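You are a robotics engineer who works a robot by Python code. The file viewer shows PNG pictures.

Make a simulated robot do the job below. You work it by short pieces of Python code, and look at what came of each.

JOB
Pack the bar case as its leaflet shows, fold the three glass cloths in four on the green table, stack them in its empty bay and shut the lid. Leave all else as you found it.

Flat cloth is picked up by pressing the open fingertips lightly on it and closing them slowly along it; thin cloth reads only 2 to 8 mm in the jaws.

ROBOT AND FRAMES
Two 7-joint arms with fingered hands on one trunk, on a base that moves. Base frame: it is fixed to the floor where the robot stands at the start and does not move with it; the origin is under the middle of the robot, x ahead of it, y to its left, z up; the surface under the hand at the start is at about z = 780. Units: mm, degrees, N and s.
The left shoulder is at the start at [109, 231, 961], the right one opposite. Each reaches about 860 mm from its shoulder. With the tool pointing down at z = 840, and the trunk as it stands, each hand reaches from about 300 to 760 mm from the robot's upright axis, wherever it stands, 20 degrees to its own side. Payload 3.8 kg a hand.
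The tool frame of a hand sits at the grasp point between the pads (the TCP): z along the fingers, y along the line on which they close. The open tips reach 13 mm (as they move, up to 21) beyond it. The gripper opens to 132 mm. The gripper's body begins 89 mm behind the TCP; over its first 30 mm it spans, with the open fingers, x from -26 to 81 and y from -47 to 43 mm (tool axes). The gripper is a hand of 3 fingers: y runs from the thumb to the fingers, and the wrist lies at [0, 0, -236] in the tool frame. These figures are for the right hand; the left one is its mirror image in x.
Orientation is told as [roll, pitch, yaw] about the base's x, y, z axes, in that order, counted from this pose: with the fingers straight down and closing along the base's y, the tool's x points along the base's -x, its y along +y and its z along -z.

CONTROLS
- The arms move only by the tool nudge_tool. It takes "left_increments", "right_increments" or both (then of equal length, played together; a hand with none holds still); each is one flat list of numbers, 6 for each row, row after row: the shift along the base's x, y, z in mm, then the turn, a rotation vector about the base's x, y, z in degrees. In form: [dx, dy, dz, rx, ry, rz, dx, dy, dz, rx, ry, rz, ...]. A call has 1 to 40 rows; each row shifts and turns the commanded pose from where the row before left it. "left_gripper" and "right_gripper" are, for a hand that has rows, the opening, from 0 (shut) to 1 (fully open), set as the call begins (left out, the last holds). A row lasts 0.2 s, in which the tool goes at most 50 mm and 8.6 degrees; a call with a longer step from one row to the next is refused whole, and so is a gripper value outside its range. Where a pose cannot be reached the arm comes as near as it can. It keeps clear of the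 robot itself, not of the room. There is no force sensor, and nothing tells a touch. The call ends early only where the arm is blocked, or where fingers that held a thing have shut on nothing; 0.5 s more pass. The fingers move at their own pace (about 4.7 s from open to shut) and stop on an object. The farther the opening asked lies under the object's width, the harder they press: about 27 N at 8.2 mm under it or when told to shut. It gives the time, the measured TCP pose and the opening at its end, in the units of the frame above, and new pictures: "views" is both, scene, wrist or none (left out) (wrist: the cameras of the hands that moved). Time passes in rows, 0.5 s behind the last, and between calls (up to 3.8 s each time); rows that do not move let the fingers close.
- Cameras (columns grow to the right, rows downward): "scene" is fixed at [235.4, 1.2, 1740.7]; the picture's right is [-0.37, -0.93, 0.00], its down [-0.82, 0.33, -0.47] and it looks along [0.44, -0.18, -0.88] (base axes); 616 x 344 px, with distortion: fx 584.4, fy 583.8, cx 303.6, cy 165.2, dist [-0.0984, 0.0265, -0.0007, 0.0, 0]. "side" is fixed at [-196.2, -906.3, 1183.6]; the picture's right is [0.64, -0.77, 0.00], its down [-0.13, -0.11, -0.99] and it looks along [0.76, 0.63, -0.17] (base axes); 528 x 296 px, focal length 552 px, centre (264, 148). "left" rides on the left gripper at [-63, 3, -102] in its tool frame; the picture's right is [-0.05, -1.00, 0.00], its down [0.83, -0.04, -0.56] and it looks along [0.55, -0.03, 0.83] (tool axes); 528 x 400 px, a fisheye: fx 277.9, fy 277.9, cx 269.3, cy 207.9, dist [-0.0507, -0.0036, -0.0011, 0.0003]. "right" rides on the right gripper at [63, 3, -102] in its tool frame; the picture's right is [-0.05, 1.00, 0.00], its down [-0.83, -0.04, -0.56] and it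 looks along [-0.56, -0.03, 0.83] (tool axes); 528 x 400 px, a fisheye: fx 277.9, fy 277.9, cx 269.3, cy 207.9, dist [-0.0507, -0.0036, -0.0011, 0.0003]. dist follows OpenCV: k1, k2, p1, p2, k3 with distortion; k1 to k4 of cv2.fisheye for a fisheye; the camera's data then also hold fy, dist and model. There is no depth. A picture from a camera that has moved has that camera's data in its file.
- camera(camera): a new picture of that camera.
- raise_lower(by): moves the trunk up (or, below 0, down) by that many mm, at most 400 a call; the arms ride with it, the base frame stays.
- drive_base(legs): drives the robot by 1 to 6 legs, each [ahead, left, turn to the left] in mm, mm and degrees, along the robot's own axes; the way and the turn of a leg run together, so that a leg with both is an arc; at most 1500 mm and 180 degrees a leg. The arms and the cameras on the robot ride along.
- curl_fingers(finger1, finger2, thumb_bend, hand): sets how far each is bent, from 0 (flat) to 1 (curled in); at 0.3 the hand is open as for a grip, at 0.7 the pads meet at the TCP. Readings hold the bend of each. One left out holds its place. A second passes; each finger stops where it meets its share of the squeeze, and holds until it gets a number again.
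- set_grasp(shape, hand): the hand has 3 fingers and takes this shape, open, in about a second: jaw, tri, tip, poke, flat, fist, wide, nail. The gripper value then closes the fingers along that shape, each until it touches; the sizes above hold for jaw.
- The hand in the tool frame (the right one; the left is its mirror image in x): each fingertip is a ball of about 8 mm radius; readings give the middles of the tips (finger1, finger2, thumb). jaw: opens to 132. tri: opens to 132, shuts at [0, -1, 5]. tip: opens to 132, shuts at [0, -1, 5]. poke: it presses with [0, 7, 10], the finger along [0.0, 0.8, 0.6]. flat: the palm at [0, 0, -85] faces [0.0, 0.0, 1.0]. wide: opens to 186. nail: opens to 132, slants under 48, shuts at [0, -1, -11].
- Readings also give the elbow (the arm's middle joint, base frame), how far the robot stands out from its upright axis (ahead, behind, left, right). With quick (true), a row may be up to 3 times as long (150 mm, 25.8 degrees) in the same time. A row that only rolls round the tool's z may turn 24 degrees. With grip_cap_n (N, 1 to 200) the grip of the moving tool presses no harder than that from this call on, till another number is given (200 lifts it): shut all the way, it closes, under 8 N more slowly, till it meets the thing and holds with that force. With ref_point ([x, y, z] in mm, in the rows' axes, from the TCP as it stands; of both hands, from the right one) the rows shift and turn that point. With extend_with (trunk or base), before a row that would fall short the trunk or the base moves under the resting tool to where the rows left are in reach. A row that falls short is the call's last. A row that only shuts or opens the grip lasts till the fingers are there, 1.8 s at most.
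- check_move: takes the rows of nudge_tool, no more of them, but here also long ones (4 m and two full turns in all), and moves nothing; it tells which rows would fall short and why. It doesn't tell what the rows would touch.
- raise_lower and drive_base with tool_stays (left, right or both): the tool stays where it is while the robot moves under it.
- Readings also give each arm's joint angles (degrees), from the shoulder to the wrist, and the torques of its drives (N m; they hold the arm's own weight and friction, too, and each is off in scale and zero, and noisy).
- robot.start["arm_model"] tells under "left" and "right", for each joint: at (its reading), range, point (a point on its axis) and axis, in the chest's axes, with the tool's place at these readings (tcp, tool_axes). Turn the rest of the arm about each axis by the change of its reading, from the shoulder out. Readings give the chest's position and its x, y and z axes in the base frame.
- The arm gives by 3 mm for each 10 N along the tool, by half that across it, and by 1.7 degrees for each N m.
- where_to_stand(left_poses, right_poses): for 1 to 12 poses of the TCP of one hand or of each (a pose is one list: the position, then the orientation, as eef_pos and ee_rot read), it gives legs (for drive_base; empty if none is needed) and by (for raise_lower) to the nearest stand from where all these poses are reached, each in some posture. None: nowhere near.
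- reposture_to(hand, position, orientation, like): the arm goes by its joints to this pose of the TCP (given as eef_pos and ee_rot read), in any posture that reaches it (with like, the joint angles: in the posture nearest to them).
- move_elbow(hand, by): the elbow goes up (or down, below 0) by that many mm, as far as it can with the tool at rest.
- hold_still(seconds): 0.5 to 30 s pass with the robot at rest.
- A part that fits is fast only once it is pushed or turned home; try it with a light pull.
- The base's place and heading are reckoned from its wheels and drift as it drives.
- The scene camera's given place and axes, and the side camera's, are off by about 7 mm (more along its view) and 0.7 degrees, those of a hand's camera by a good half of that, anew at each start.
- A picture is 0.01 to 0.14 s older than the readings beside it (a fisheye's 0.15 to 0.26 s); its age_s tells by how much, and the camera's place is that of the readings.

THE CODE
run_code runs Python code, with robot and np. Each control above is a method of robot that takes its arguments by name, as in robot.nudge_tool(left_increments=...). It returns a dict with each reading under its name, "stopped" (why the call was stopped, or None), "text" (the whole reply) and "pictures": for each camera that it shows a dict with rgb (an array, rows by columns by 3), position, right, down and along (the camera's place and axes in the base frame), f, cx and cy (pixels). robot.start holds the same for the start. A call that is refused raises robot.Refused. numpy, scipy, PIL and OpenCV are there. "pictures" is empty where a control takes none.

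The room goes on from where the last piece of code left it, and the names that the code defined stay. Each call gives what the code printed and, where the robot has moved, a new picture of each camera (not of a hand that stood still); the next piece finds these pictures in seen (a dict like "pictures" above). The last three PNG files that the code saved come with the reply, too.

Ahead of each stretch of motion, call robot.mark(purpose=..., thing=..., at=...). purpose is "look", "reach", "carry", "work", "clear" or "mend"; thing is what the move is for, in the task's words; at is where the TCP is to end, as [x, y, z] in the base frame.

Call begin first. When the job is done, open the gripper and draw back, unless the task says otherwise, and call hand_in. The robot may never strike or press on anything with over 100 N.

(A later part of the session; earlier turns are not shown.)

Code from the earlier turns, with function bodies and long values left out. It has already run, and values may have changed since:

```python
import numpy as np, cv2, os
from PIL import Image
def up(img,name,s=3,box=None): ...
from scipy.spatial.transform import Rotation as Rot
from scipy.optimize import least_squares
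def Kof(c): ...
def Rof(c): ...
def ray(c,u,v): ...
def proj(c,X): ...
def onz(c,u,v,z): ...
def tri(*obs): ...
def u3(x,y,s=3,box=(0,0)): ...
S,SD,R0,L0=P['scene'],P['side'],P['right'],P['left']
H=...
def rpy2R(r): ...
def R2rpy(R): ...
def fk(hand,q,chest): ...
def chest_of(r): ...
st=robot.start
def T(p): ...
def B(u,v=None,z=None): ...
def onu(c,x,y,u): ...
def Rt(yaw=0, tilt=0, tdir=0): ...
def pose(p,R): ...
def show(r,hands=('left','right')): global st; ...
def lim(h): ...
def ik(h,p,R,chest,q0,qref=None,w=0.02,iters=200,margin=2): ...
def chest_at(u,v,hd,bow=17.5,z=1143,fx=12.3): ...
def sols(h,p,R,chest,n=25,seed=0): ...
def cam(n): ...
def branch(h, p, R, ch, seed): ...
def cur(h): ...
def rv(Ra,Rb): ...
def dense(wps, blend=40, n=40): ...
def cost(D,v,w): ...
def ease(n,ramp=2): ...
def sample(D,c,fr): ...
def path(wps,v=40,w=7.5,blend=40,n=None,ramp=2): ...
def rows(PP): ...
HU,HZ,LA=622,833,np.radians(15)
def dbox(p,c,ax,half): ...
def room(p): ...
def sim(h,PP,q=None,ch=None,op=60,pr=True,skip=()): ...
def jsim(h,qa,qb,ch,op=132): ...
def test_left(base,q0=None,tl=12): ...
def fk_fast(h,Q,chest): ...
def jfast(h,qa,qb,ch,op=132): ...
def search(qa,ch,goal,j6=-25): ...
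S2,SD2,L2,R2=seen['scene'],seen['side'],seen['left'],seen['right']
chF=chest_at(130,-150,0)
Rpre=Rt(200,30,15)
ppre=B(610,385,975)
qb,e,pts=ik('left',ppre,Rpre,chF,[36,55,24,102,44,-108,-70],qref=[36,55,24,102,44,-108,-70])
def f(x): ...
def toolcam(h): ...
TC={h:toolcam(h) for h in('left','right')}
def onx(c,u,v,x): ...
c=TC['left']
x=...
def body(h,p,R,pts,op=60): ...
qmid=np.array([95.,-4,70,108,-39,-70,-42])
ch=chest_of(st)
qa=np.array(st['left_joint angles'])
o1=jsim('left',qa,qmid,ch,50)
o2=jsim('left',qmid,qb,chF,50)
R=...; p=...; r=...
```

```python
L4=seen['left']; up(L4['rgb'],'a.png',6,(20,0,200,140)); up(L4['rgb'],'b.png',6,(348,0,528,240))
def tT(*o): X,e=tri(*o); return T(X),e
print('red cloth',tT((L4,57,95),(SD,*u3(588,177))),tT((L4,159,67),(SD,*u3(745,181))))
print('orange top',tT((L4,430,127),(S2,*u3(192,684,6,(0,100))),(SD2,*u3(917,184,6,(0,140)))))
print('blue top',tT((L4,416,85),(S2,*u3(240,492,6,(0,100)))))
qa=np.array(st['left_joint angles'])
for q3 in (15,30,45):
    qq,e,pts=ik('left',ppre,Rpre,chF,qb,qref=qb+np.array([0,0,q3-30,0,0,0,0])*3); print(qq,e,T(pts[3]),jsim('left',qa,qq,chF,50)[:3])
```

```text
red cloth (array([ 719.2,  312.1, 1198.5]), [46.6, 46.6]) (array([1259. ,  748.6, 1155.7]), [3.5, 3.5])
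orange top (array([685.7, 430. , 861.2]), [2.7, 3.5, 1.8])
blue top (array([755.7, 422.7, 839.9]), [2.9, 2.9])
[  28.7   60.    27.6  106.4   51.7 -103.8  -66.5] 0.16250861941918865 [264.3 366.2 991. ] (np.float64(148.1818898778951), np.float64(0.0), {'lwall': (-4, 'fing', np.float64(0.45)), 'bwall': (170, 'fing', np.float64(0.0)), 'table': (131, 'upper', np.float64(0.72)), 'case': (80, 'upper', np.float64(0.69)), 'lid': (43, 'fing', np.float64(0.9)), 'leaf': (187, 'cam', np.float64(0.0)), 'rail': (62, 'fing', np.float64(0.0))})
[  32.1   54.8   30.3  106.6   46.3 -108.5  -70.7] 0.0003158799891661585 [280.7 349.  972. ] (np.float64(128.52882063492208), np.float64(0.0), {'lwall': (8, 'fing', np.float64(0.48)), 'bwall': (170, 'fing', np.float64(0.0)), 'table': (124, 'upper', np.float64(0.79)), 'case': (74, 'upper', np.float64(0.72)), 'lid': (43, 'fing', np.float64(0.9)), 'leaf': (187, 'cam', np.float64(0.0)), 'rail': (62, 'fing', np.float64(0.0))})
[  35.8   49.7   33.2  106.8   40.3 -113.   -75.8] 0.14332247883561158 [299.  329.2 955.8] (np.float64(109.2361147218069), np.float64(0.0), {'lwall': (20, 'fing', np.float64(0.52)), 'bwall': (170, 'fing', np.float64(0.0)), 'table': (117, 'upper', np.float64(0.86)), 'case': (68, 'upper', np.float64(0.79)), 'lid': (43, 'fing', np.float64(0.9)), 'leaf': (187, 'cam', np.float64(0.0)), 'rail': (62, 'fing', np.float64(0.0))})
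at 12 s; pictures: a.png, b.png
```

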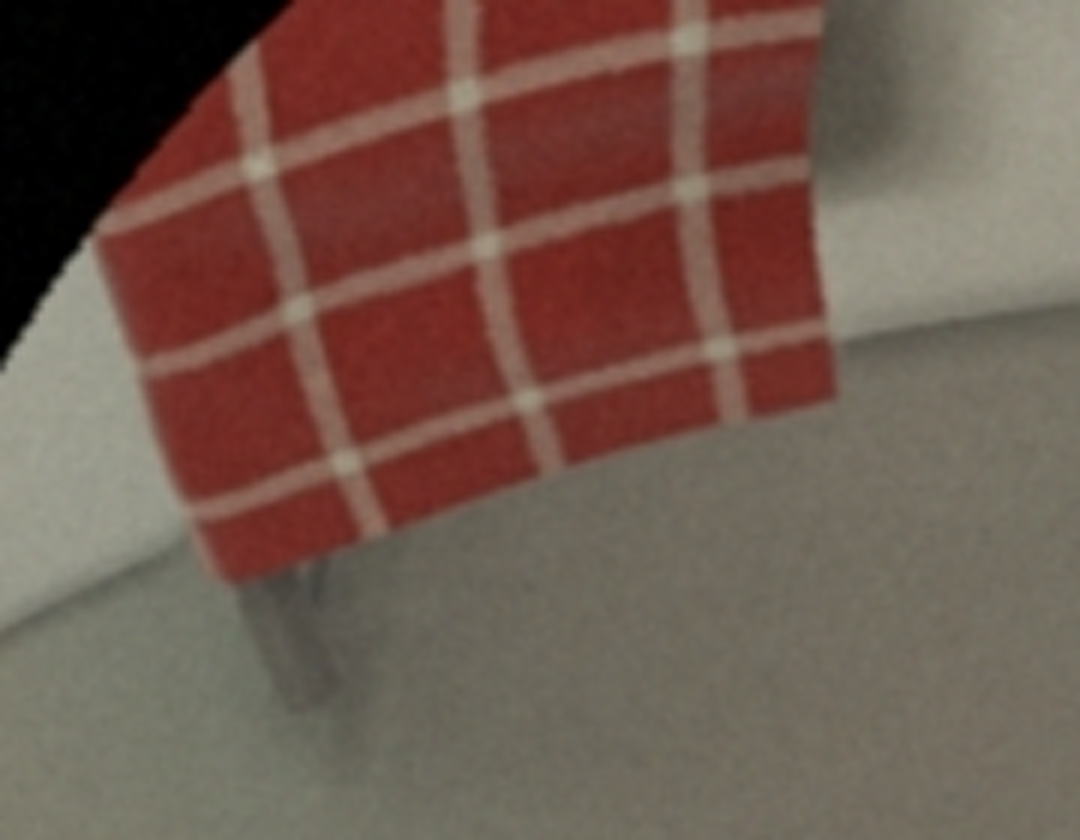

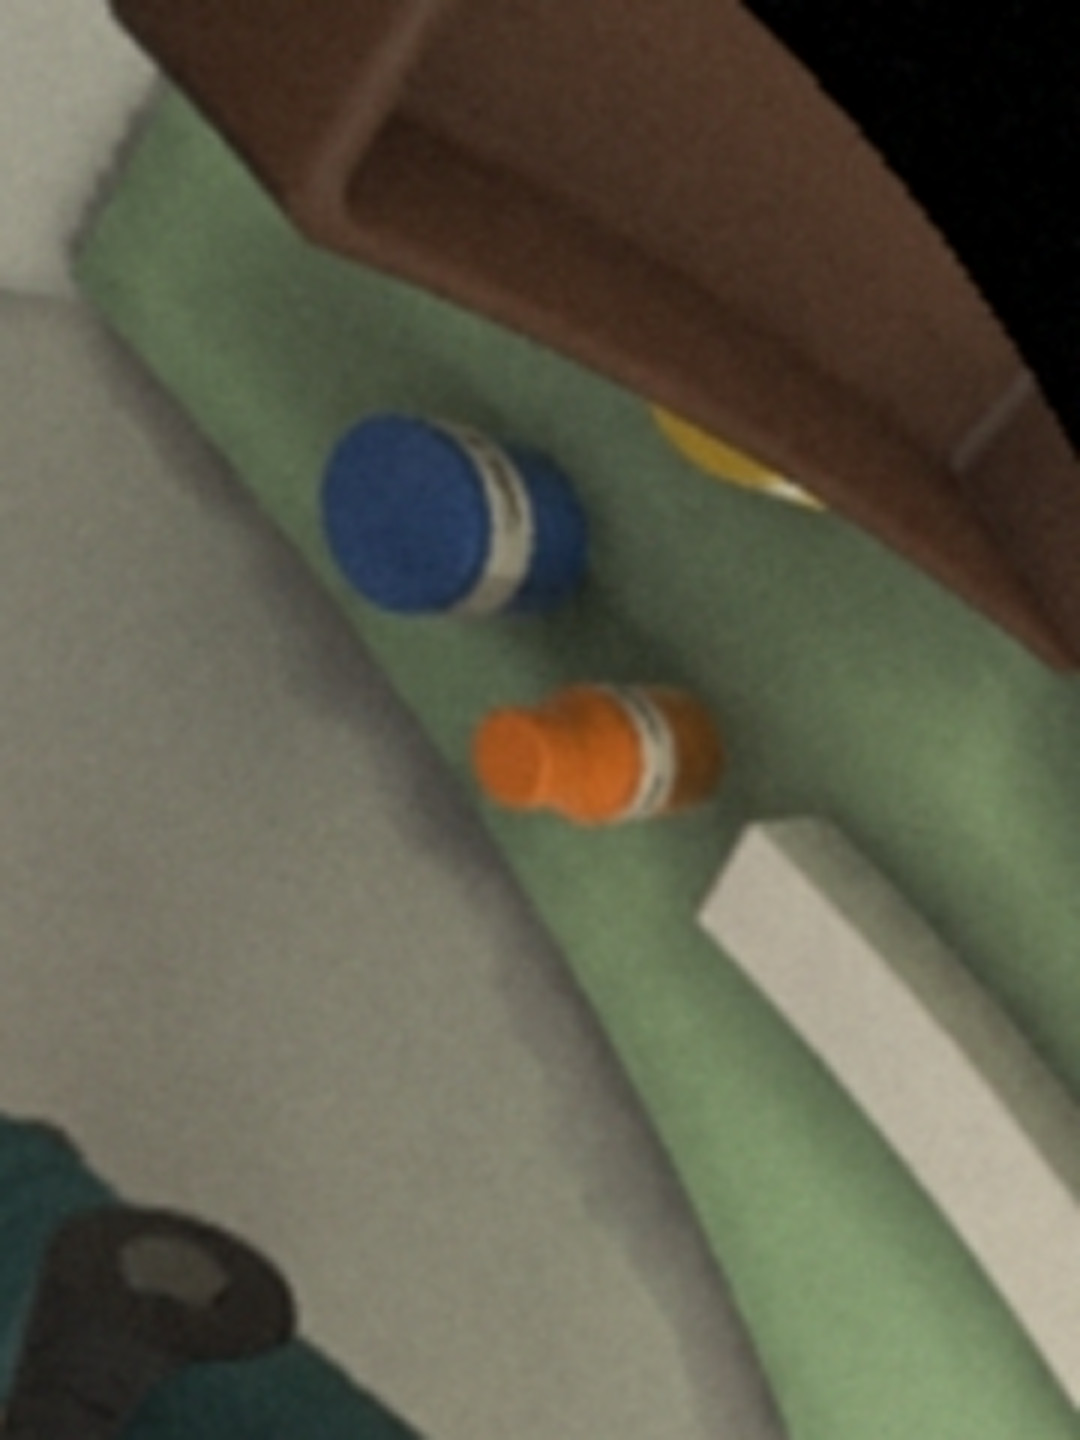

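```python
b4=(348,0); b2=(0,100)
print('red cloth BL',tT((L4,*u3(837,400,6,(20,0))),(SD,*u3(588,177))),'TL',tT((L4,*u3(228,585,6,(20,0))),(SD,*u3(584,25))))
print('rail end',tT((L4,*u3(315,700,6,(20,0))),(SD,*u3(88,62,5,(170,0)))))
print('yellow rim scene',[T(onz(S2,*u3(*p,6,b2),840)) for p in[(498,545),(490,580),(510,625)]])
print('yellow rim L4',[T(onz(L4,*u3(*p,6,b4),840)) for p in[(652,405),(690,452),(755,485)]])
print('blue rim scene',[T(onz(S2,*u3(*p,6,b2),840)) for p in[(152,505),(250,410),(330,490),(235,577)]])
print('wall corner line', [ (T(onu(L4,*u3(*p,6,(20,0)),955))) for p in[(850,340),(1070,305)]],[T(onu(SD,*u3(*p),955)) for p in[(655,200),(655,320)]],[T(onu(S2,*u3(*p,6,b2),955)) for p in[(15,10),(110,135)]])
print(tT((L4,*u3(1070,305,6,(20,0))),(SD,*u3(655,215))))
print('table back-left',tT((L4,*u3(72,262,6,b4)),(S2,*u3(122,102,6,b2))))
print('bar far corners',tT((L4,*u3(697,917,6,b4)),(S2,*u3(246,880,6,b2))),tT((L4,*u3(755,825,6,b4)),(S2,*u3(340,838,6,b2))))
print('lid top-left front',tT((L4,*u3(308,235,6,b4)),(S2,*u3(400,330,6,b2)),(SD,*u3(512,330))),'lid top-left back',T(onz(S2,*u3(425,170,6,b2),1030)))
print('L4 cam',T(L4['position']))
```

```text
red cloth BL (array([ 836.2,  437.9, 1166. ]), [2.5, 2.5]) TL (array([ 837.5,  438.6, 1302.2]), [2.4, 2.4])
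rail end (array([ 837. ,  477.5, 1293.9]), [1.7, 1.7])
yellow rim scene [array([727.7, 347.5, 840. ]), array([716.7, 349.9, 840. ]), array([701.3, 344.2, 840. ])]
yellow rim L4 [array([720.8, 347.3, 840. ]), array([707.3, 347.7, 840. ]), array([691.5, 339.8, 840. ])]
blue rim scene [array([759.1, 450.4, 840. ]), array([786.1, 422.1, 840. ]), array([754.7, 397.3, 840. ]), array([730.9, 424.7, 840. ])]
wall corner line [array([ 955. ,  504. , 1160.8]), array([ 955. ,  505.5, 1099.9])] [array([ 955. ,  500.7, 1138.7]), array([ 955. ,  503.9, 1015. ])] [array([955. , 508.8, 831.3]), array([955. , 509.4, 756.6])]
(array([ 947. ,  496. , 1112.9]), [11.4, 11.4])
table back-left (array([971. , 506.2, 753.8]), [1.5, 1.5])
bar far corners (array([633.1, 416.7, 844.8]), [0.2, 0.2]) (array([638.4, 387.9, 850.8]), [0.5, 0.5])
lid top-left front (array([ 675.2,  303.2, 1039. ]), [2.8, 2.9, 0.4]) lid top-left back [ 728.6  302.3 1030. ]
L4 cam [ 569.7  243.7 1174.7]
at 12 s; pictures: none, as the robot has not moved
```

```python
def room(p):
    I=np.eye(3); d={}
    d['lwall']=500-p[:,1]; d['bwall']=950-p[:,0]; d['table']=dbox(p,np.array([646,7,765]),I,np.array([303,485,15]))
    d['case']=dbox(p,np.array([508,77,806]),I,np.array([113,228,27]))
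    e1=np.array([np.sin(LA),0,np.cos(LA)]); e2=np.array([np.cos(LA),0,-np.sin(LA)])
    d['lid']=dbox(p,np.array([HU,77,HZ])+e1*109+e2*28,np.array([e1,[0,1,0],e2]).T,np.array([109,228,28]))
    a=np.radians(32); f1=np.array([np.sin(a),0,np.cos(a)]); f2=np.array([np.cos(a),0,-np.sin(a)])
    d['leaf']=dbox(p,np.array([773,-35,914]),np.array([f1,[0,1,0],f2]).T,np.array([156,212,3]))
    d['rail']=dbox(p,np.array([848,20,1236]),I,np.array([16,460,72]))
    return d
pl,Rl,_,_=fk('left',st['left_joint angles'],chF)
o=branch('left',pl,Rl,chF,st['left_joint angles'])
for a in sorted(o,key=lambda a:a[0][2])[::4]: print(a[0],a[1])
ok=min(v[0] for v in jsim('left',st['left_joint angles'],np.array(st['left_joint angles'])+0.01,chF,50)[2].values())
print(ok)
if ok>45:
    robot.mark(purpose='reach',thing='orange bottle',at=[758,285,860])
    r=robot.drive_base(legs=[[135,0,0]]); show(r)
```

```text
[ 140.6   92.8 -125.9  107.5   39.9  -63.2   88.9] [ 306.2  354.6 1291.3]
[ 126.1   95.  -107.7  107.9   39.2  -66.4   84.7] [ 306.7  364.2 1268.6]
[111.   95.6 -89.5 108.1  38.6 -69.1  81.1] [ 308.   370.8 1248.5]
[ 96.   94.9 -71.4 107.9  37.9 -71.7  77.6] [ 310.2  375.8 1228. ]
[ 81.5  92.7 -53.2 107.5  36.5 -74.7  73.3] [ 313.7  379.6 1203.5]
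[ 68.5  87.9 -35.3 106.8  33.8 -78.7  67.4] [ 320.3  381.1 1170. ]
[ 59.1  79.4 -18.7 106.3  28.5 -84.   58.6] [ 332.9  375.3 1122.6]
[ 55.1  67.6  -5.3 106.   20.4 -89.3  46.8] [ 352.8  354.2 1067.2]
[ 55.1  54.7   5.5 106.   10.5 -93.   33.4] [ 377.4  315.9 1017.8]
[ 57.7  41.8  15.1 106.2   0.  -94.4  19.3] [403.5 263.9 982.7]
[ 62.1  29.4  24.6 106.5 -10.5 -93.1   5.2] [428.9 202.8 965.6]
[ 68.3  17.9  34.9 106.8 -20.2 -89.3  -8.5] [451.3 137.7 968.2]
[ 76.4   7.8  46.5 107.3 -28.6 -83.5 -21.5] [468.7  75.  990.4]
[ 86.5  -0.   59.5 107.7 -35.3 -76.1 -33.5] [ 479.9   20.9 1029.2]
[ 97.9  -5.   73.7 108.  -40.  -67.9 -44.6] [ 484.4  -20.2 1079.8]
[113.3  -6.9  92.2 108.1 -43.5 -57.1 -58.3] [ 481.5  -50.8 1152.4]
[125.3  -4.9 106.8 108.  -44.1 -48.2 -69.8] [ 472.9  -58.1 1213.7]
[136.1  -0.2 120.1 107.7 -42.2 -39.5 -83.1] [ 459.6  -50.2 1273.2]
[144.8   6.3 131.3 107.3 -37.  -31.9 -98.7] [ 443.4  -29.6 1324.3]
[ 151.1   13.   139.9  107.   -28.1  -26.4 -116.2] [ 427.4   -2.9 1362.1]
54
t 14.1 stopped None
left T [ 742.8  351.6 1138. ] rpy [66.8, 5.0, -68.6] w 49.2 q [110.3, -6.8, 88.5, 108.2, -43.0, -59.4, -55.6] elbowT [ 482.6  -45.6 1139. ]
right T [ 447.3 -334.1 1110.1] rpy [-0.1, -0.4, -11.2] w 132.0 q [-2.8, 142.4, 49.5, 120.9, -40.6, 78.1, 147.3] elbowT [ 270.6 -573.7 1385.1]
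chestT [ 141.8 -151.4 1143.5] bow 17.4 base [94.4, -173.2, -11.5] out [650.0, 280.0, 530.0, 500.0] travel [-439.0, 43.0]
at 14 s; pictures: scene, right, left, side
```

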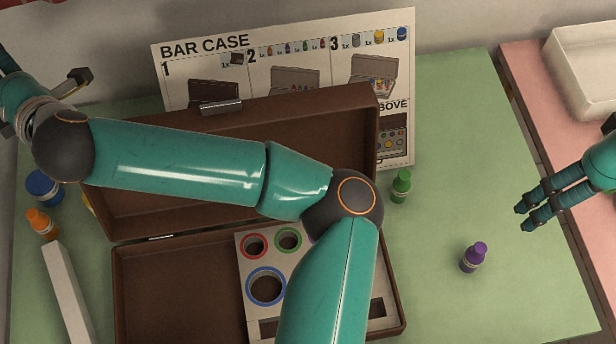

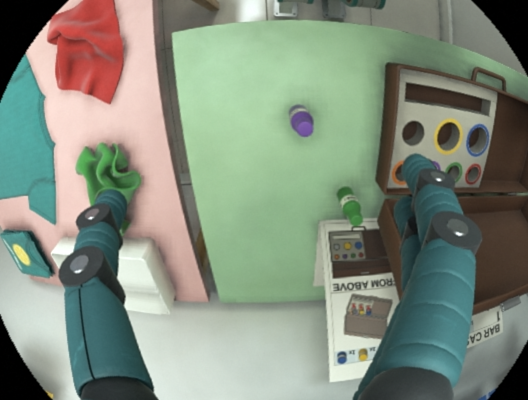

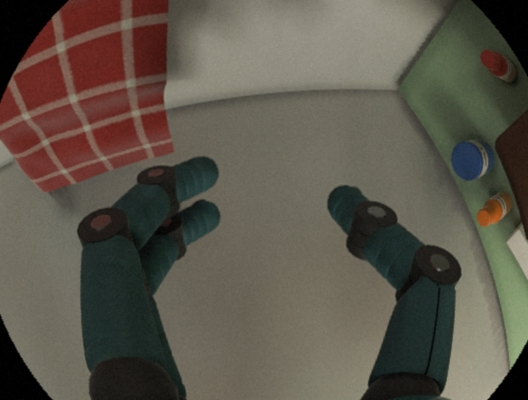

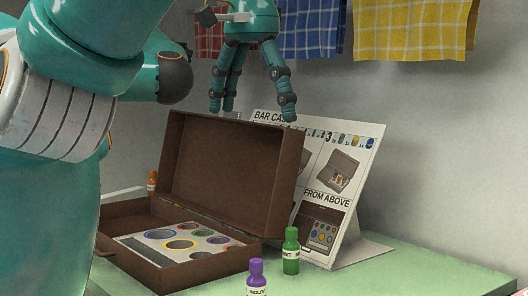

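```python
L5,R5,S5,SD5=seen['left'],seen['right'],seen['scene'],seen['side']
up(L5['rgb'],'a.png',7,(378,10,528,260)); up(R5['rgb'],'b.png',3); up(L5['rgb'],'c.png',5,(0,0,230,230))
print(T(L5['position']))
print('red top',T(onz(L5,490,57,865)),'blue',T(onz(L5,469,160,840)),'orange',T(onz(L5,483,219,865)))
```

```text
[ 701.2  246.3 1175.8]
red top [816.9 294.7 865. ] blue [753.5 421.  840. ] orange [679.3 429.  865. ]
at 14 s; pictures: a.png, b.png, c.png
```

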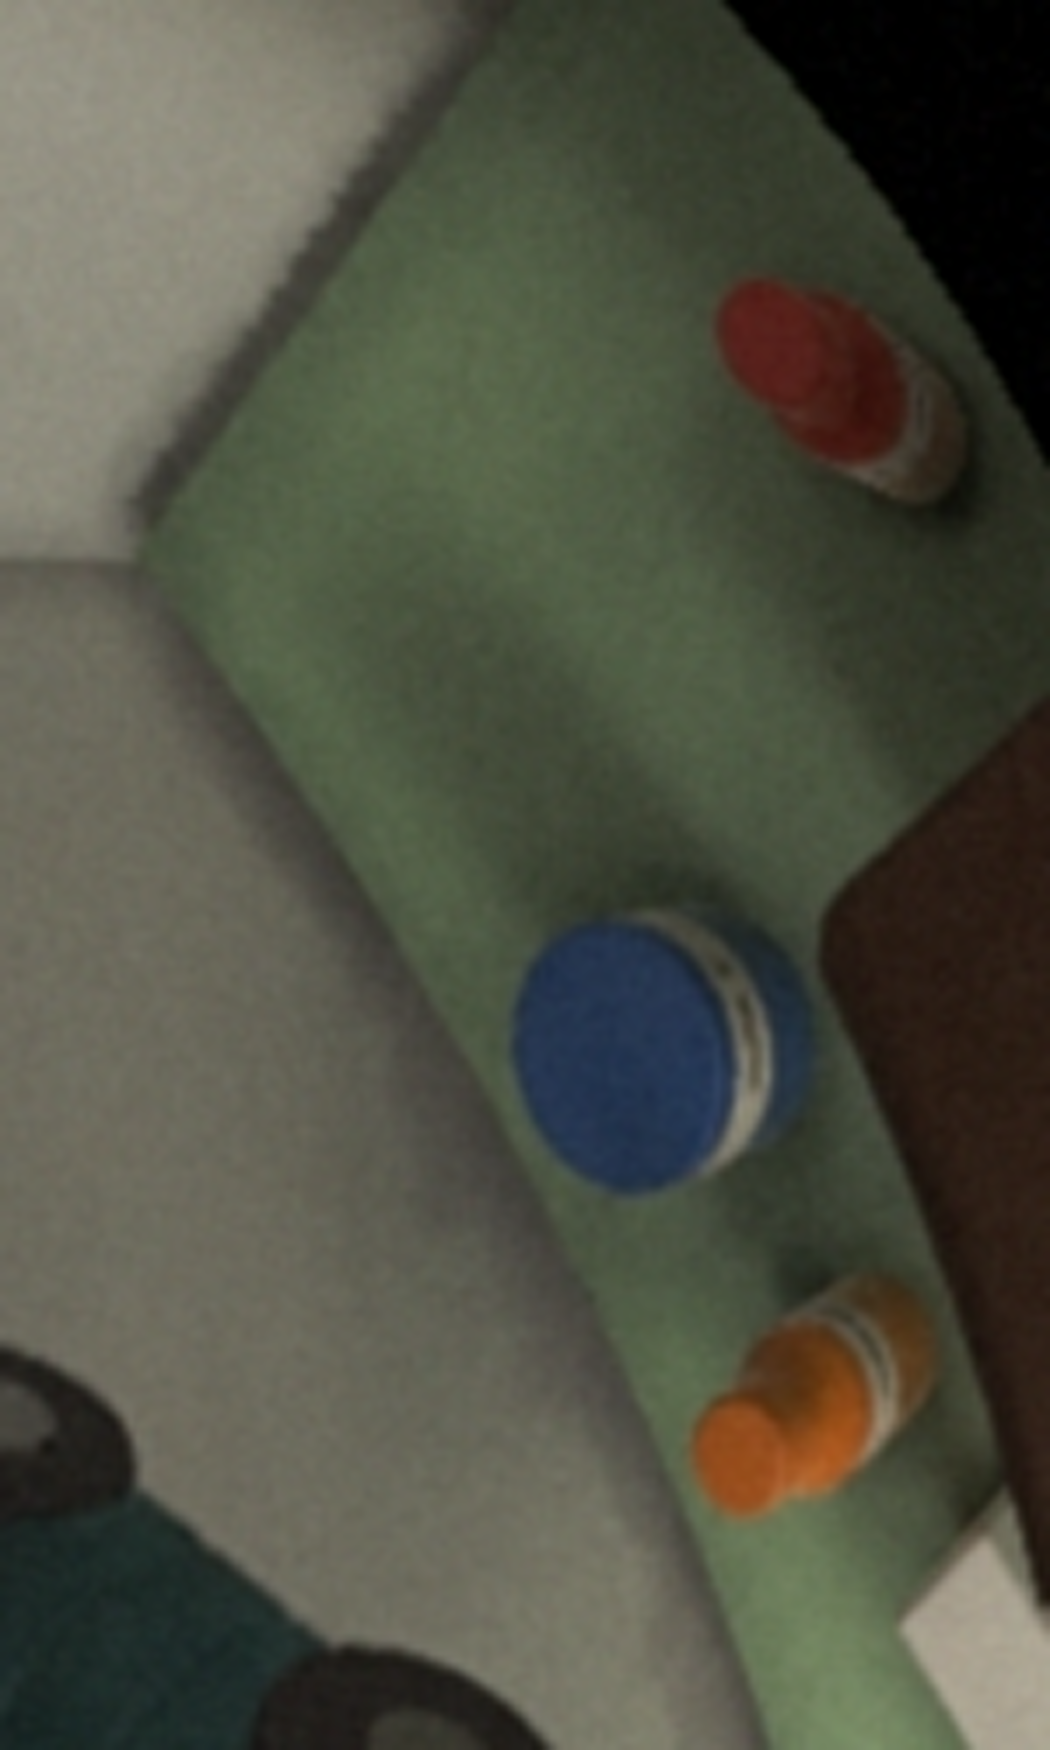

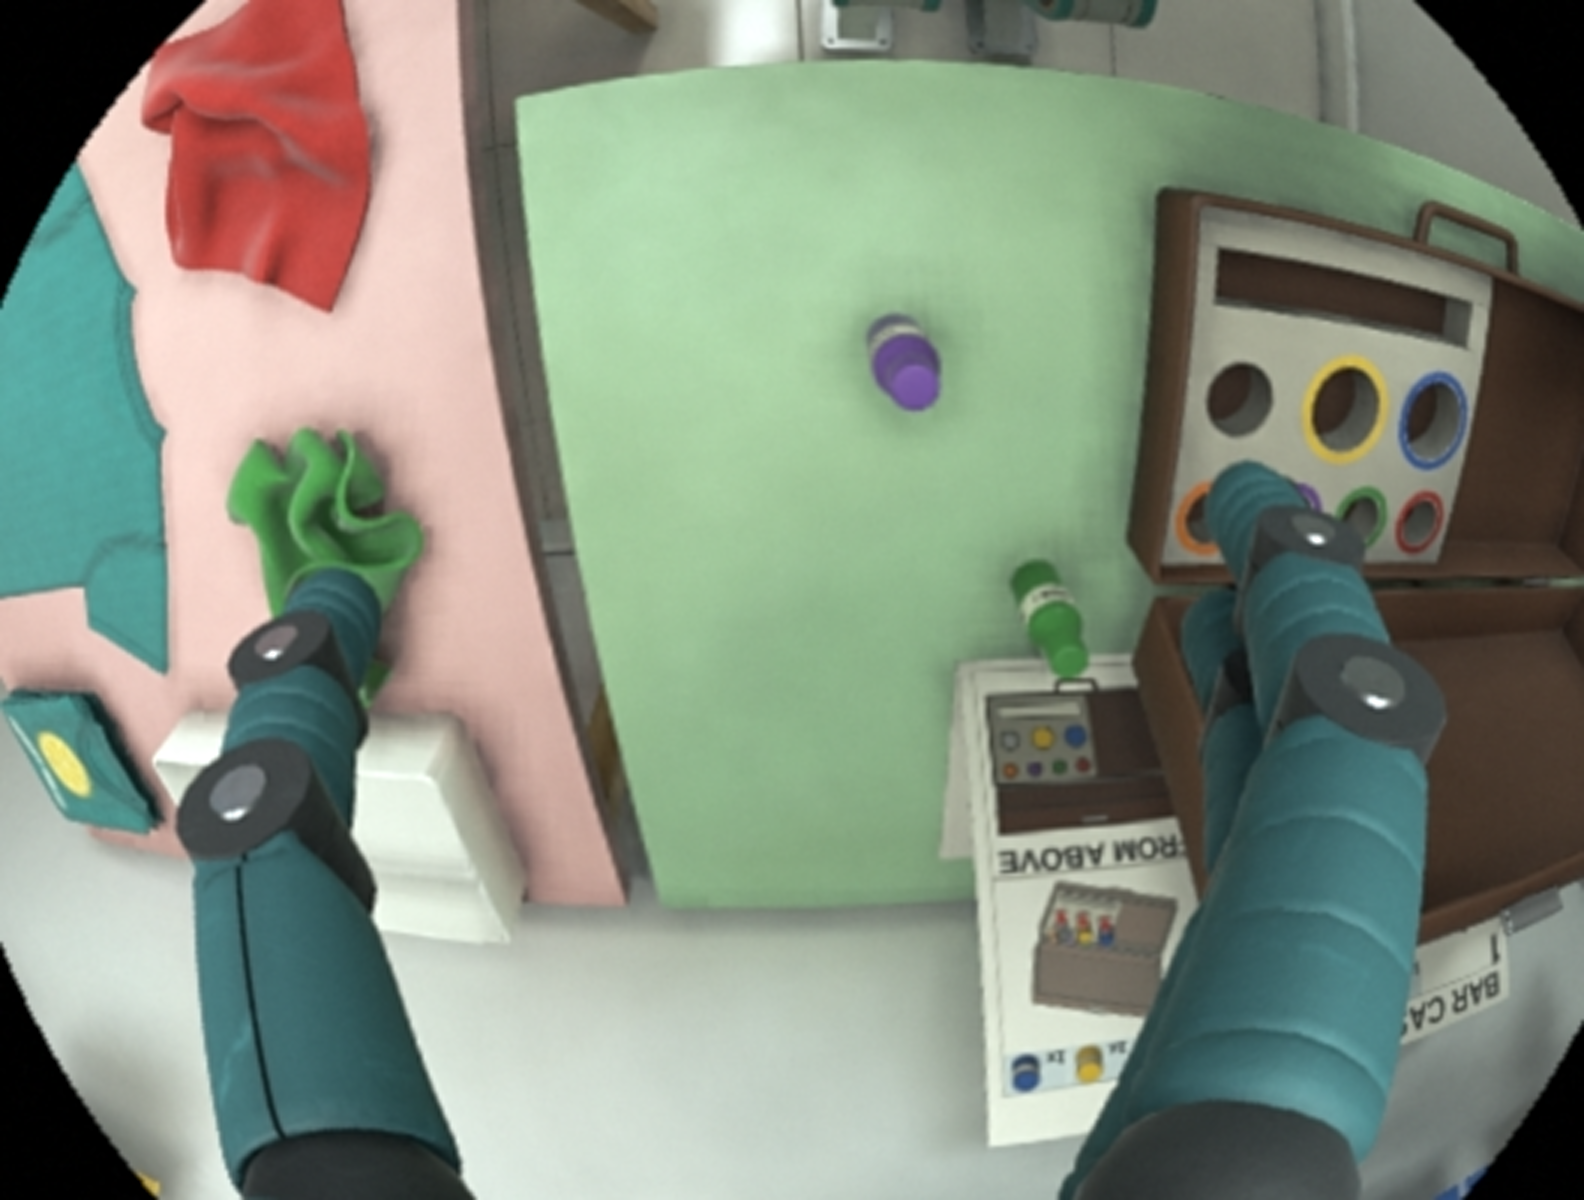

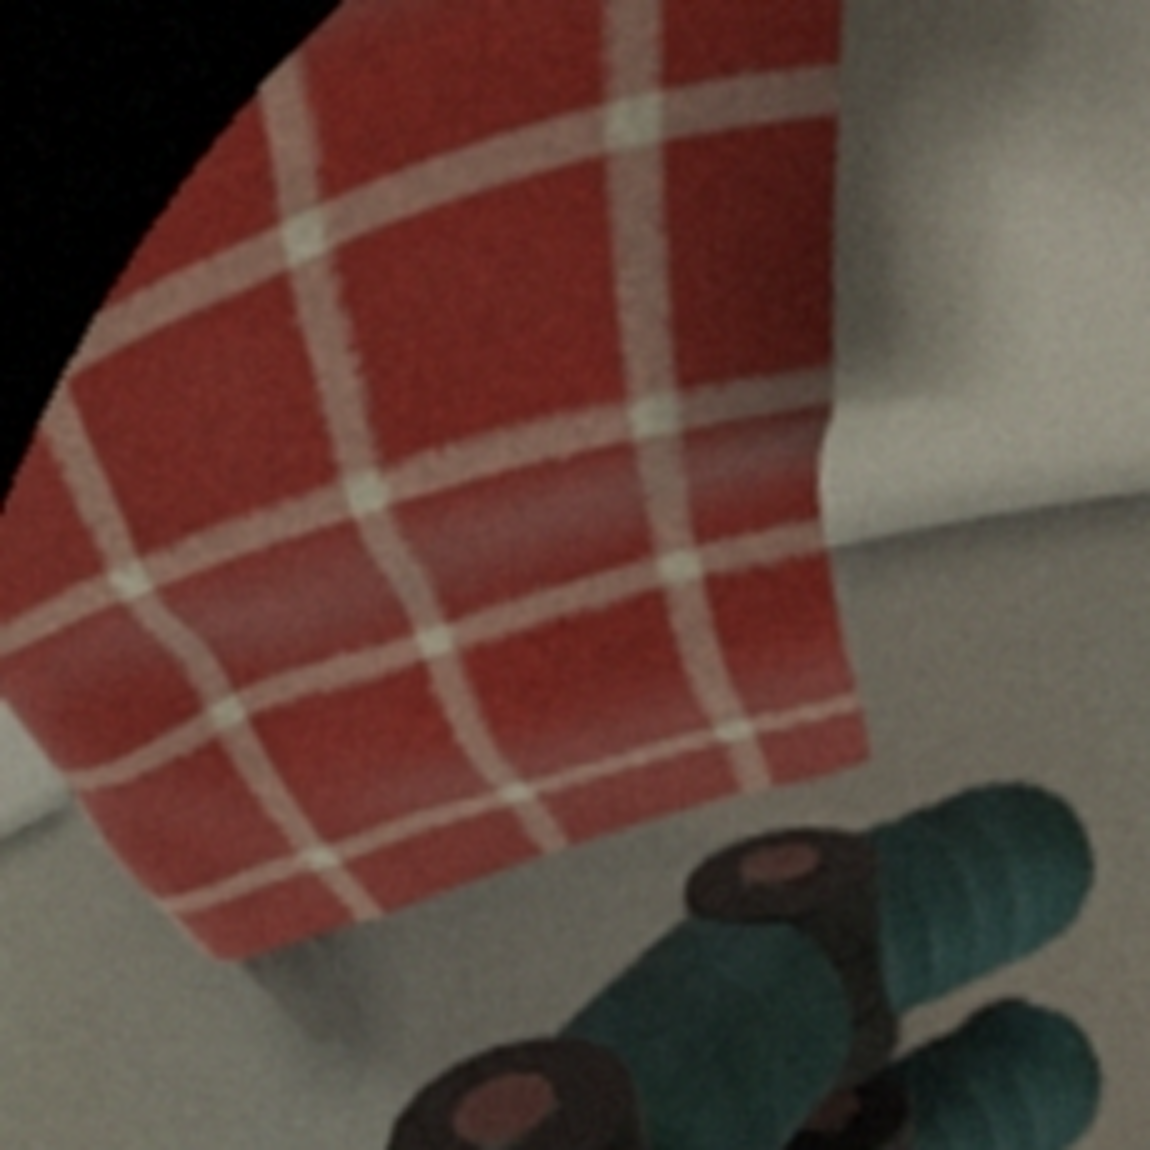

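```python
from scipy.ndimage import map_coordinates, gaussian_filter
def draw(c,curves,name,s=4,box=None,pts=()):
    a=np.asarray(c['rgb']); box=box or (0,0,a.shape[1],a.shape[0])
    box=(max(0,int(box[0])),max(0,int(box[1])),min(a.shape[1],int(box[2])),min(a.shape[0],int(box[3])))
    a=cv2.resize(a[box[1]:box[3],box[0]:box[2]],None,fx=s,fy=s,interpolation=cv2.INTER_CUBIC).copy()
    f=lambda p:((np.atleast_2d(p)-box[:2]+0.5)*s-0.5)
    for cu in curves:
        col=(255,255,0)
        if isinstance(cu,tuple): cu,col=cu
        cv2.polylines(a,[np.round(f(cu)*8).astype(np.int32)],False,col,1,cv2.LINE_AA,3)
    for p in pts:
        for q in f(p): cv2.circle(a,tuple(np.round(q*8).astype(int)),16,(255,0,0),-1,cv2.LINE_AA,3)
    Image.fromarray(a).save(name)
def sphere_sil(c,X,r,n=60):
    d=np.array(X,float)-c['position']; D=np.linalg.norm(d); d/=D; a=np.cross(d,[0.3,0.5,0.8]); a/=np.linalg.norm(a); b=np.cross(d,a)
    t=np.linspace(0,2*np.pi,n)[:,None]; al=np.arcsin(r/D)
    return proj(c,c['position']+100*(np.cos(al)*d+np.sin(al)*(np.cos(t)*a+np.sin(t)*b)))
def nomcam(h):
    s=1 if h=='right' else -1; c=dict(TC[h]); return c
print(st['left_fingertips'],st['right_fingertips'])
def relcam(c,r,h):
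    c=dict(c); p=np.array(r[h+'_eef_pos']); R=rpy2R(r[h+'_ee_rot']); c['position']=R.T@(c['position']-p)
    for k in('right','down','along'): c[k]=R.T@c[k]
    return c
cl=relcam(L5,st,'left'); cr=relcam(R5,st,'right'); print(cl['position'],cl['along']*100,cr['position'],cr['along']*100)
draw(cl,[sphere_sil(cl,t,8) for t in st['left_fingertips']],'a.png',5,(130,130,420,290))
draw(cr,[sphere_sil(cr,t,8) for t in st['right_fingertips']],'b.png',4,(50,130,480,290))
c0=relcam(L0,robot.start,'left'); draw(c0,[sphere_sil(c0,t,8) for t in robot.start['left_fingertips']],'c.png',4,(50,130,480,290))
```

```text
[[-12.8, 32.9, 5.3], [12.0, 33.8, 4.7], [-0.2, -34.0, 4.3]] [[12.5, 74.9, 5.0], [-11.7, 74.2, 4.2], [0.6, -74.5, 4.1]]
[ -62.2    3.6 -101.8] [55.4 -3.1 83.2] [  62.7    3.2 -102.6] [-55.4  -3.   83.2]
at 14 s; pictures: a.png, b.png, c.png
```

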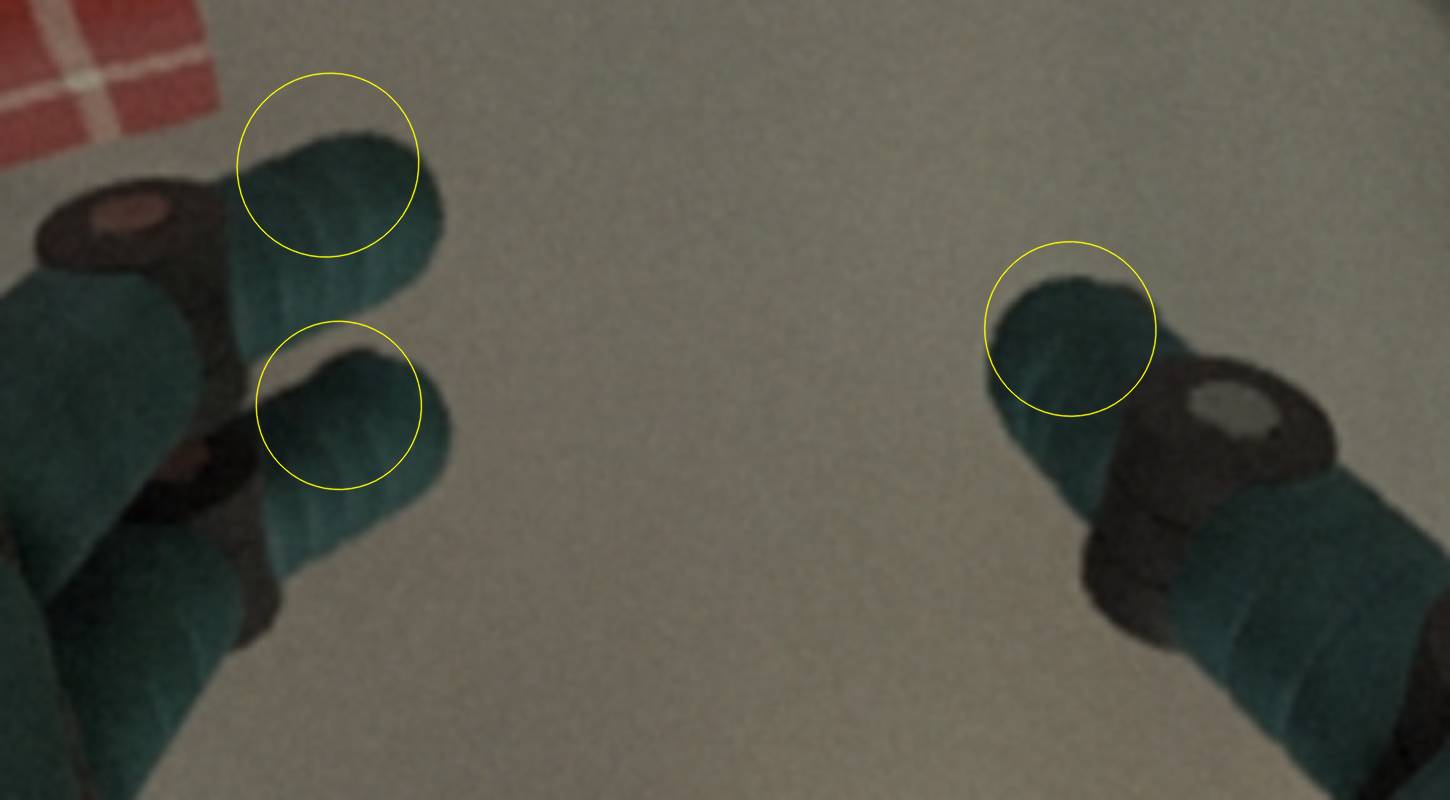

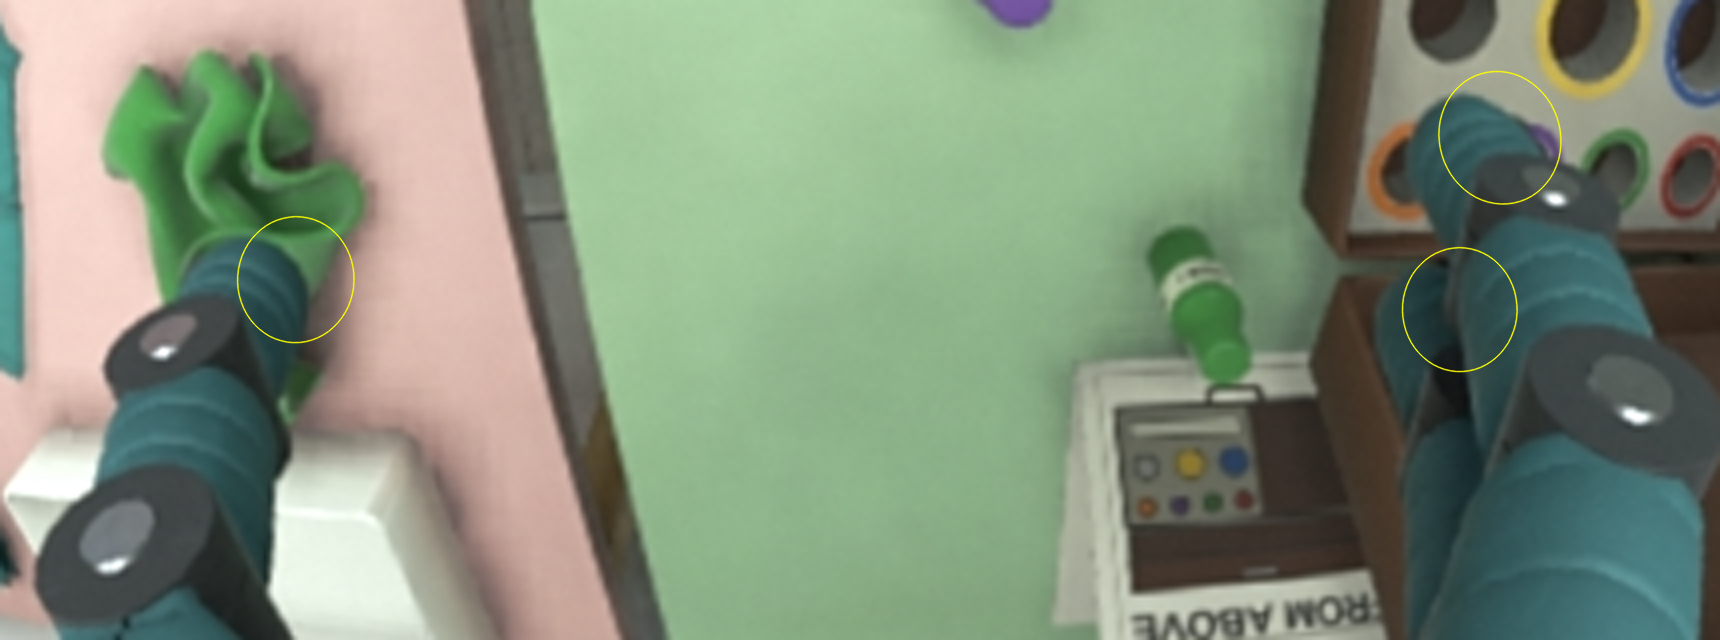

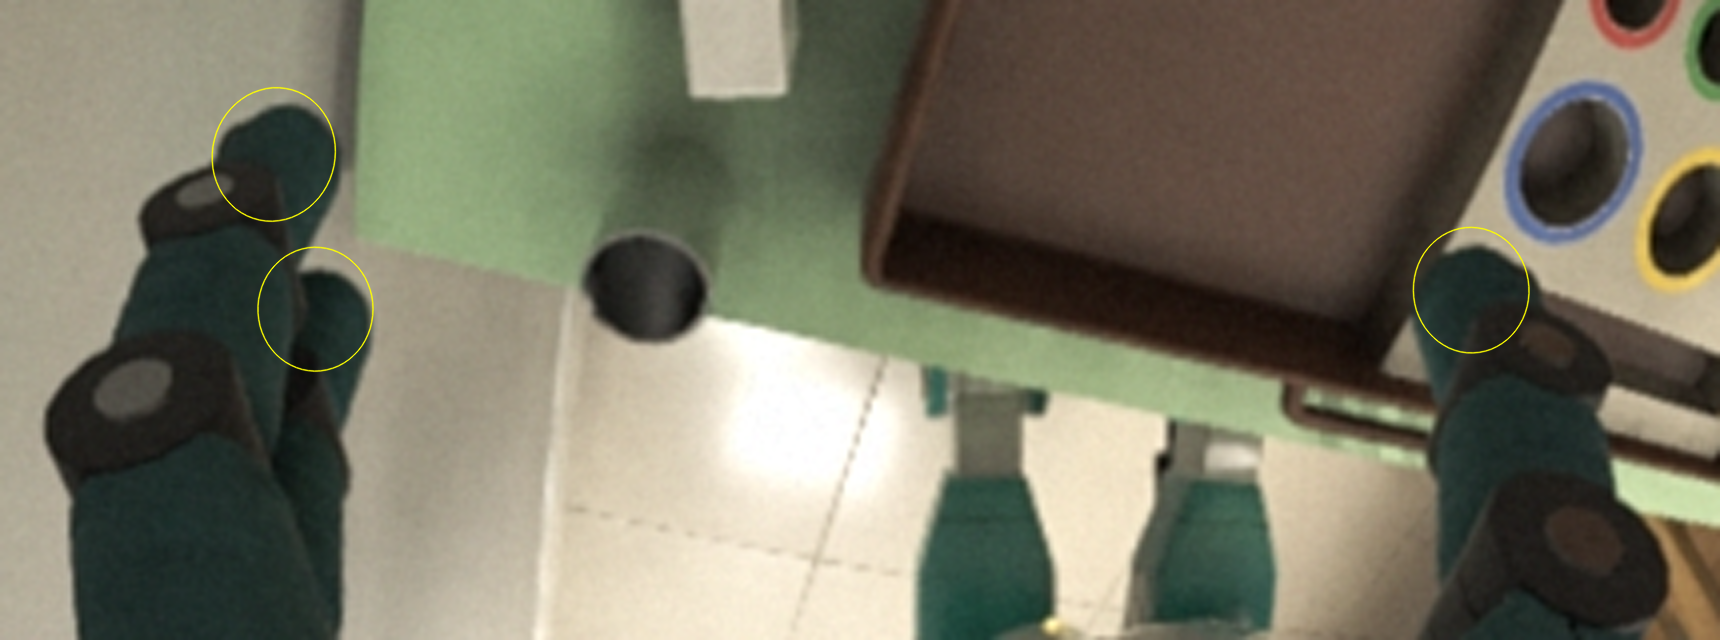

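```python
VIEW={'S':(S,'S',None,None),'SD':(SD,'SD',None,None),'R0':(R0,'right','pR0',None),'L0':(L0,'left','pL0',None),'R2':(R2,'right','pR2','b1'),'L2':(L2,'left','pL2','b1'),'L4':(L4,'left','pL4','b1'),'R5':(R5,'right','pR2','b2'),'L5':(L5,'left','pL4','b2')}
OB=[]
def ob(n,v,p,s=3,box=(0,0),sg=0.5): OB.append((n,v,u3(*p,s,box),sg))
for k,o in H.items():
    for v,p in zip(('S','SD','R0','L0'),o):
        if p: ob('h'+k,v,p,sg=0.4)
for k,p in dict(red=(808,269),green=(961,282),purple=(1101,303),orange=(1224,328),blue=(819,442),yellow=(1011,458),jig=(1175,478)).items(): ob('h'+k,'L2',p,sg=0.4)
for k,p in dict(jig=(1239,399),yellow=(1346,409),blue=(1434,420),red=(1419,522)).items(): ob('h'+k,'R5',p,sg=0.4)
ob('horange','R2',(1171,701))
for n,d in {'hsFL':dict(L2=(764,554),R5=(1468,348),R0=(1121,528),S=(774,959),SD=(375,712)),'hsFR':dict(L2=(1190,583),R5=(1214,303),R0=(757,471),S=(1148,891)),'hsNR':dict(L2=(1171,637),R5=(1218,247),R0=(763,416)),'hsNL':dict(L2=(762,616),R5=(1474,303),R0=(1135,479),S=(780,1020),SD=(356,717)),
 'bpurple':dict(R0=(424,541),R2=(914,644),R5=(915,386),L2=(1486,600),SD=(768,778)),'bgreen':dict(S=(1213,522),SD=(874,684),R0=(585,778),R2=(1041,828),R5=(1069,657)),
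 'tFR':dict(R0=(224,233),R2=(546,333),R5=(516,99),S=(1803,990)),'tBR':dict(S=(1460,140),SD=(1550,835),R2=(690,987),R5=(660,907)),'tFL':dict(R0=(1547,480),L0=(418,568)),
 'lTR':dict(S=(1243,18),SD=(1160,374),R0=(497,1160),R5=(989,1146)),'lBR':dict(S=(1244,495),SD=(990,811),R0=(545,750),R2=(949,809),R5=(959,662)),'lTL':dict(S=(452,133),SD=(764,326),R5=(1509,998)),'jig':dict(R0=(1498,545),L0=(635,605))}.items():
    for v,p in d.items(): ob(n,v,p,sg=0.7)
b5=(378,10)
ob('borange','L4',(510,758),6,b4); ob('borange','L5',(738,1456),7,b5); ob('borange','S',(192,684),6,b2); ob('borange','SD',(917,184),6,(0,140))
ob('blue','L4',(407,514),6,b4); ob('blue','L5',(622,1056),7,b5); ob('blue','S',(240,492),6,b2)
ob('bred','L5',(773,345),7,b5); ob('jig','SD',(311,349),6,(0,140)); ob('tFL','SD',(95,465),6,(0,140))
ob('cBL','L4',(837,400),6,(20,0)); ob('cBL','L5',(870,760),5); ob('cBL','SD',(588,177))
ob('tBL','L4',(72,262),6,b4,1); ob('tBL','L5',(138,550),7,b5,1); ob('tBL','S',(122,102),6,b2,1)
ob('barFL','L4',(697,917),6,b4); ob('barFL','S',(246,880),6,b2); ob('barFR','L4',(755,825),6,b4); ob('barFR','S',(340,838),6,b2); ob('barFR','L5',(985,1538),7,b5); ob('barFR','SD',(870,283),6,(0,140),1)
ob('barNL','L0',(668,462)); ob('barNL','L2',(217,566)); ob('barNR','L0',(738,460)); ob('barNR','SD',(503,378),6,(0,140)); ob('barNL','SD',(462,366),6,(0,140))
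FT=[('left',(-12,33.3,5),u3(356,220,5,(130,130))),('left',(12,33.3,5),u3(371,430,5,(130,130))),('left',(0,-34,4.3),u3(1070,361,5,(130,130))),
('left',(-12,74,5),u3(281,170,4,(50,130))),('left',(12,74,5),u3(316,331,4,(50,130))),('left',(0,-75,4),u3(1471,308,4,(50,130))),
('right',(0,-75,4),u3(250,300,4,(50,130))),('right',(12,74,5),u3(1466,162,4,(50,130))),('right',(-12,74,5),u3(1434,335,4,(50,130)))]
for h,s in(('left',-1),('right',1)):
    cs=[TC[h],cl if h=='left' else cr]; c=dict(TC[h]); c['position']=np.array([62.9*s,3.3,-102.2])
    for k in('right','down','along'): c[k]=(cs[0][k]+cs[1][k])/2
    TC[h]=c
def own(c,d):  # shift/turn in the camera's own axes
    c=dict(c); R=Rof(c); c['position']=np.array(c['position'])+R@d[:3]; R=R@Rot.from_rotvec(np.radians(d[3:])).as_matrix(); c['right'],c['down'],c['along']=R.T; return c
def wld(c,d,o=None):
    c=dict(c); Q=Rot.from_rotvec(np.radians(d[3:])).as_matrix(); p=np.array(c['position']); o=p if o is None else o
    c['position']=o+Q@(p-o)+d[:3]; R=Q@Rof(c); c['right'],c['down'],c['along']=R.T; return c
def bundle():
    names=sorted({o[0] for o in OB}); G=['S','SD','left','right']+sorted({v[2] for v in VIEW.values() if v[2]})+sorted({v[3] for v in VIEW.values() if v[3]})
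    sig={g:np.array([5,5,7,.5,.5,.5]) if g in('S','SD') else np.array([3,3,4,.3,.3,.3]) if g in('left','right') else np.array([2,2,2,.2,.2,.2]) if g[0]=='p' else np.array([4,4,.01,.001,.001,.3]) for g in G}
    X0=[]
    for n in names:
        o=[(VIEW[v][0],*p) for m,v,p,s in OB if m==n]; X0.append(tri(*o)[0] if len(o)>1 else onz(*o[0],865))
    def cams(D):
        out={}
        for k,(c,m,p,b) in VIEW.items():
            c=own(c,D[m])
            if p: c=wld(c,D[p])
            if b: c=wld(c,D[b],np.array([0,-150,0.]))
            out[k]=c
        return out
    def un(x): return {g:x[6*i:6*i+6]*sig[g] for i,g in enumerate(G)},dict(zip(names,x[6*len(G):].reshape(-1,3)))
    def res(x):
        D,X=un(x); C=cams(D); r=[x[:6*len(G)]]
        for v in VIEW:
            o=[a for a in OB if a[1]==v]; r.append(((proj(C[v],[X[a[0]] for a in o])-np.array([a[2] for a in o]))/np.array([a[3] for a in o])[:,None]).ravel())
        for h,t,p in FT: r.append((proj(own(TC[h],D[h]),t)-p)/1.2)
        for pre in'htb':
            z=np.array([X[n][2] for n in names if n[0]==pre and n not in('blue',) and not n.startswith('bar')]); r.append((z-z.mean())/0.3)
        z=np.array([X[n][2] for n in names if n.startswith('bar')]); r.append((z-z.mean())/0.3)
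        return np.concatenate(r)
    s=least_squares(res,np.r_[np.zeros(6*len(G)),np.ravel(X0)],loss='soft_l1',max_nfev=25)
    D,X=un(s.x); return D,X,cams(D),s
DD,XX,CC,s_=bundle()
print('rms',np.sqrt(np.mean(s_.fun**2)))
for g in DD: print(g,DD[g][:3],DD[g][3:].round(2).tolist())
for n in XX: print(n,T(XX[n]),[(v,round(float(np.linalg.norm(proj(CC[v],XX[n])-p)),1)) for m,v,p,s in OB if m==n])
for h,t,p in FT: print(h,proj(own(TC[h],DD[h]),t)-p)
```

```text
rms 0.7703788195611654
S [ 2.5  2.1 -1.3] [-0.14, -0.01, 0.39]
SD [-1.2  4.6 -3.6] [0.41, 0.17, -0.08]
left [-2.5 -3.  -2.4] [-0.11, 0.35, -0.15]
right [ 4.7 -0.9  2.2] [0.77, 0.15, -0.02]
pL0 [ 0.4 -0.2  0.5] [-0.1, -0.01, 0.02]
pL2 [-0.3 -1.9  1. ] [-0.13, -0.01, 0.06]
pL4 [-0.2  1.  -1. ] [-0.04, -0.43, 0.24]
pR0 [0.6 0.5 0.4] [0.27, -0.0, 0.06]
pR2 [ 0.3  0.5 -0.3] [-0.02, 0.11, -0.2]
b1 [-0.9 -0.1  0. ] [0.0, -0.0, 0.07]
b2 [ 0.   0.1 -0. ] [-0.0, 0.0, 0.04]
barFL [637.3 421.3 832. ] [('L4', 0.2), ('S', 0.2)]
barFR [644.7 394.3 832.1] [('L4', 0.4), ('S', 0.3), ('L5', 0.1), ('SD', 0.2)]
barNL [449.  366.3 832.1] [('L0', 0.0), ('L2', 0.1), ('SD', 0.1)]
barNR [456.1 339.7 832. ] [('L0', 0.1), ('SD', 0.2)]
bgreen [ 637.7 -200.7  866.8] [('S', 1.8), ('SD', 0.7), ('R0', 0.3), ('R2', 1.5), ('R5', 1.0)]
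blue [758.9 424.7 835.7] [('L4', 0.5), ('L5', 0.4), ('S', 0.3)]
borange [683.7 423.8 866.8] [('L4', 0.1), ('L5', 0.2), ('S', 0.5), ('SD', 0.3)]
bpurple [ 489.7 -285.7  866.9] [('R0', 0.1), ('R2', 0.1), ('R5', 0.3), ('L2', 0.3), ('SD', 0.6)]
bred [821.3 296.9 866.8] [('L5', 0.0)]
cBL [ 844.4  445.3 1171.4] [('L4', 0.6), ('L5', 0.5), ('SD', 0.3)]
hblue [508.3  59.9 815.8] [('S', 0.2), ('SD', 0.2), ('R0', 0.3), ('L0', 0.2), ('L2', 0.3), ('R5', 0.2)]
hgreen [580.   10.3 816.1] [('S', 0.1), ('SD', 0.2), ('R0', 0.1), ('L0', 0.1), ('L2', 0.1)]
hjig [507.6 -98.3 816. ] [('S', 0.2), ('R0', 0.1), ('L0', 0.0), ('L2', 0.2), ('R5', 0.3)]
horange [ 579.6 -105.7  816.1] [('S', 0.1), ('R0', 0.2), ('L0', 0.1), ('L2', 0.1), ('R2', 0.2)]
hpurple [579.9 -47.5 816.2] [('S', 0.1), ('SD', 0.4), ('R0', 0.2), ('L0', 0.1), ('L2', 0.2)]
hred [580.1  68.3 816.1] [('S', 0.1), ('SD', 0.3), ('R0', 0.2), ('L0', 0.1), ('L2', 0.1), ('R5', 0.2)]
hsFL [455.3  80.7 816. ] [('L2', 0.4), ('R5', 0.5), ('R0', 0.4), ('S', 0.7), ('SD', 7.0)]
hsFR [ 455.  -121.8  816.1] [('L2', 0.1), ('R5', 0.3), ('R0', 0.2), ('S', 0.5)]
hsNL [424.5  80.7 816.1] [('L2', 0.8), ('R5', 0.6), ('R0', 0.4), ('S', 1.0), ('SD', 1.1)]
hsNR [ 424.1 -121.5  816.1] [('L2', 0.5), ('R5', 0.2), ('R0', 0.6)]
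hyellow [507.9 -20.1 815.9] [('S', 0.1), ('SD', 0.7), ('R0', 0.0), ('L0', 0.2), ('L2', 0.1), ('R5', 0.1)]
jig [390.7 367.6 848.5] [('R0', 0.1), ('L0', 0.1), ('SD', 0.1)]
lBR [ 694.2 -247.2  786.9] [('S', 0.4), ('SD', 0.5), ('R0', 0.7), ('R2', 0.7), ('R5', 0.4)]
lTL [ 844.1  171.7 1048.6] [('S', 0.2), ('SD', 0.3), ('R5', 0.6)]
lTR [ 844.6 -246.7 1047.9] [('S', 0.3), ('SD', 0.1), ('R0', 0.2), ('R5', 0.3)]
tBL [947.7 491.8 782.1] [('L4', 1.2), ('L5', 0.8), ('S', 0.1)]
tBR [ 942.3 -478.3  782.1] [('S', 0.2), ('SD', 0.6), ('R2', 1.0), ('R5', 1.0)]
tFL [339.3 493.4 782.1] [('R0', 0.3), ('L0', 0.3), ('SD', 0.2)]
tFR [ 336.3 -473.3  782.1] [('R0', 0.4), ('R2', 0.7), ('R5', 0.6), ('S', 0.1)]
left [-1.7 -1.6]
left [-1.   0.7]
left [1.2 0.8]
left [ 0.4 -0.9]
left [ 1.  -0.1]
left [-1.1  0.3]
right [0.1 1.7]
right [ 0.6 -0.5]
right [-0.8 -0.8]
at 14 s; pictures: none, as the robot has not moved
```

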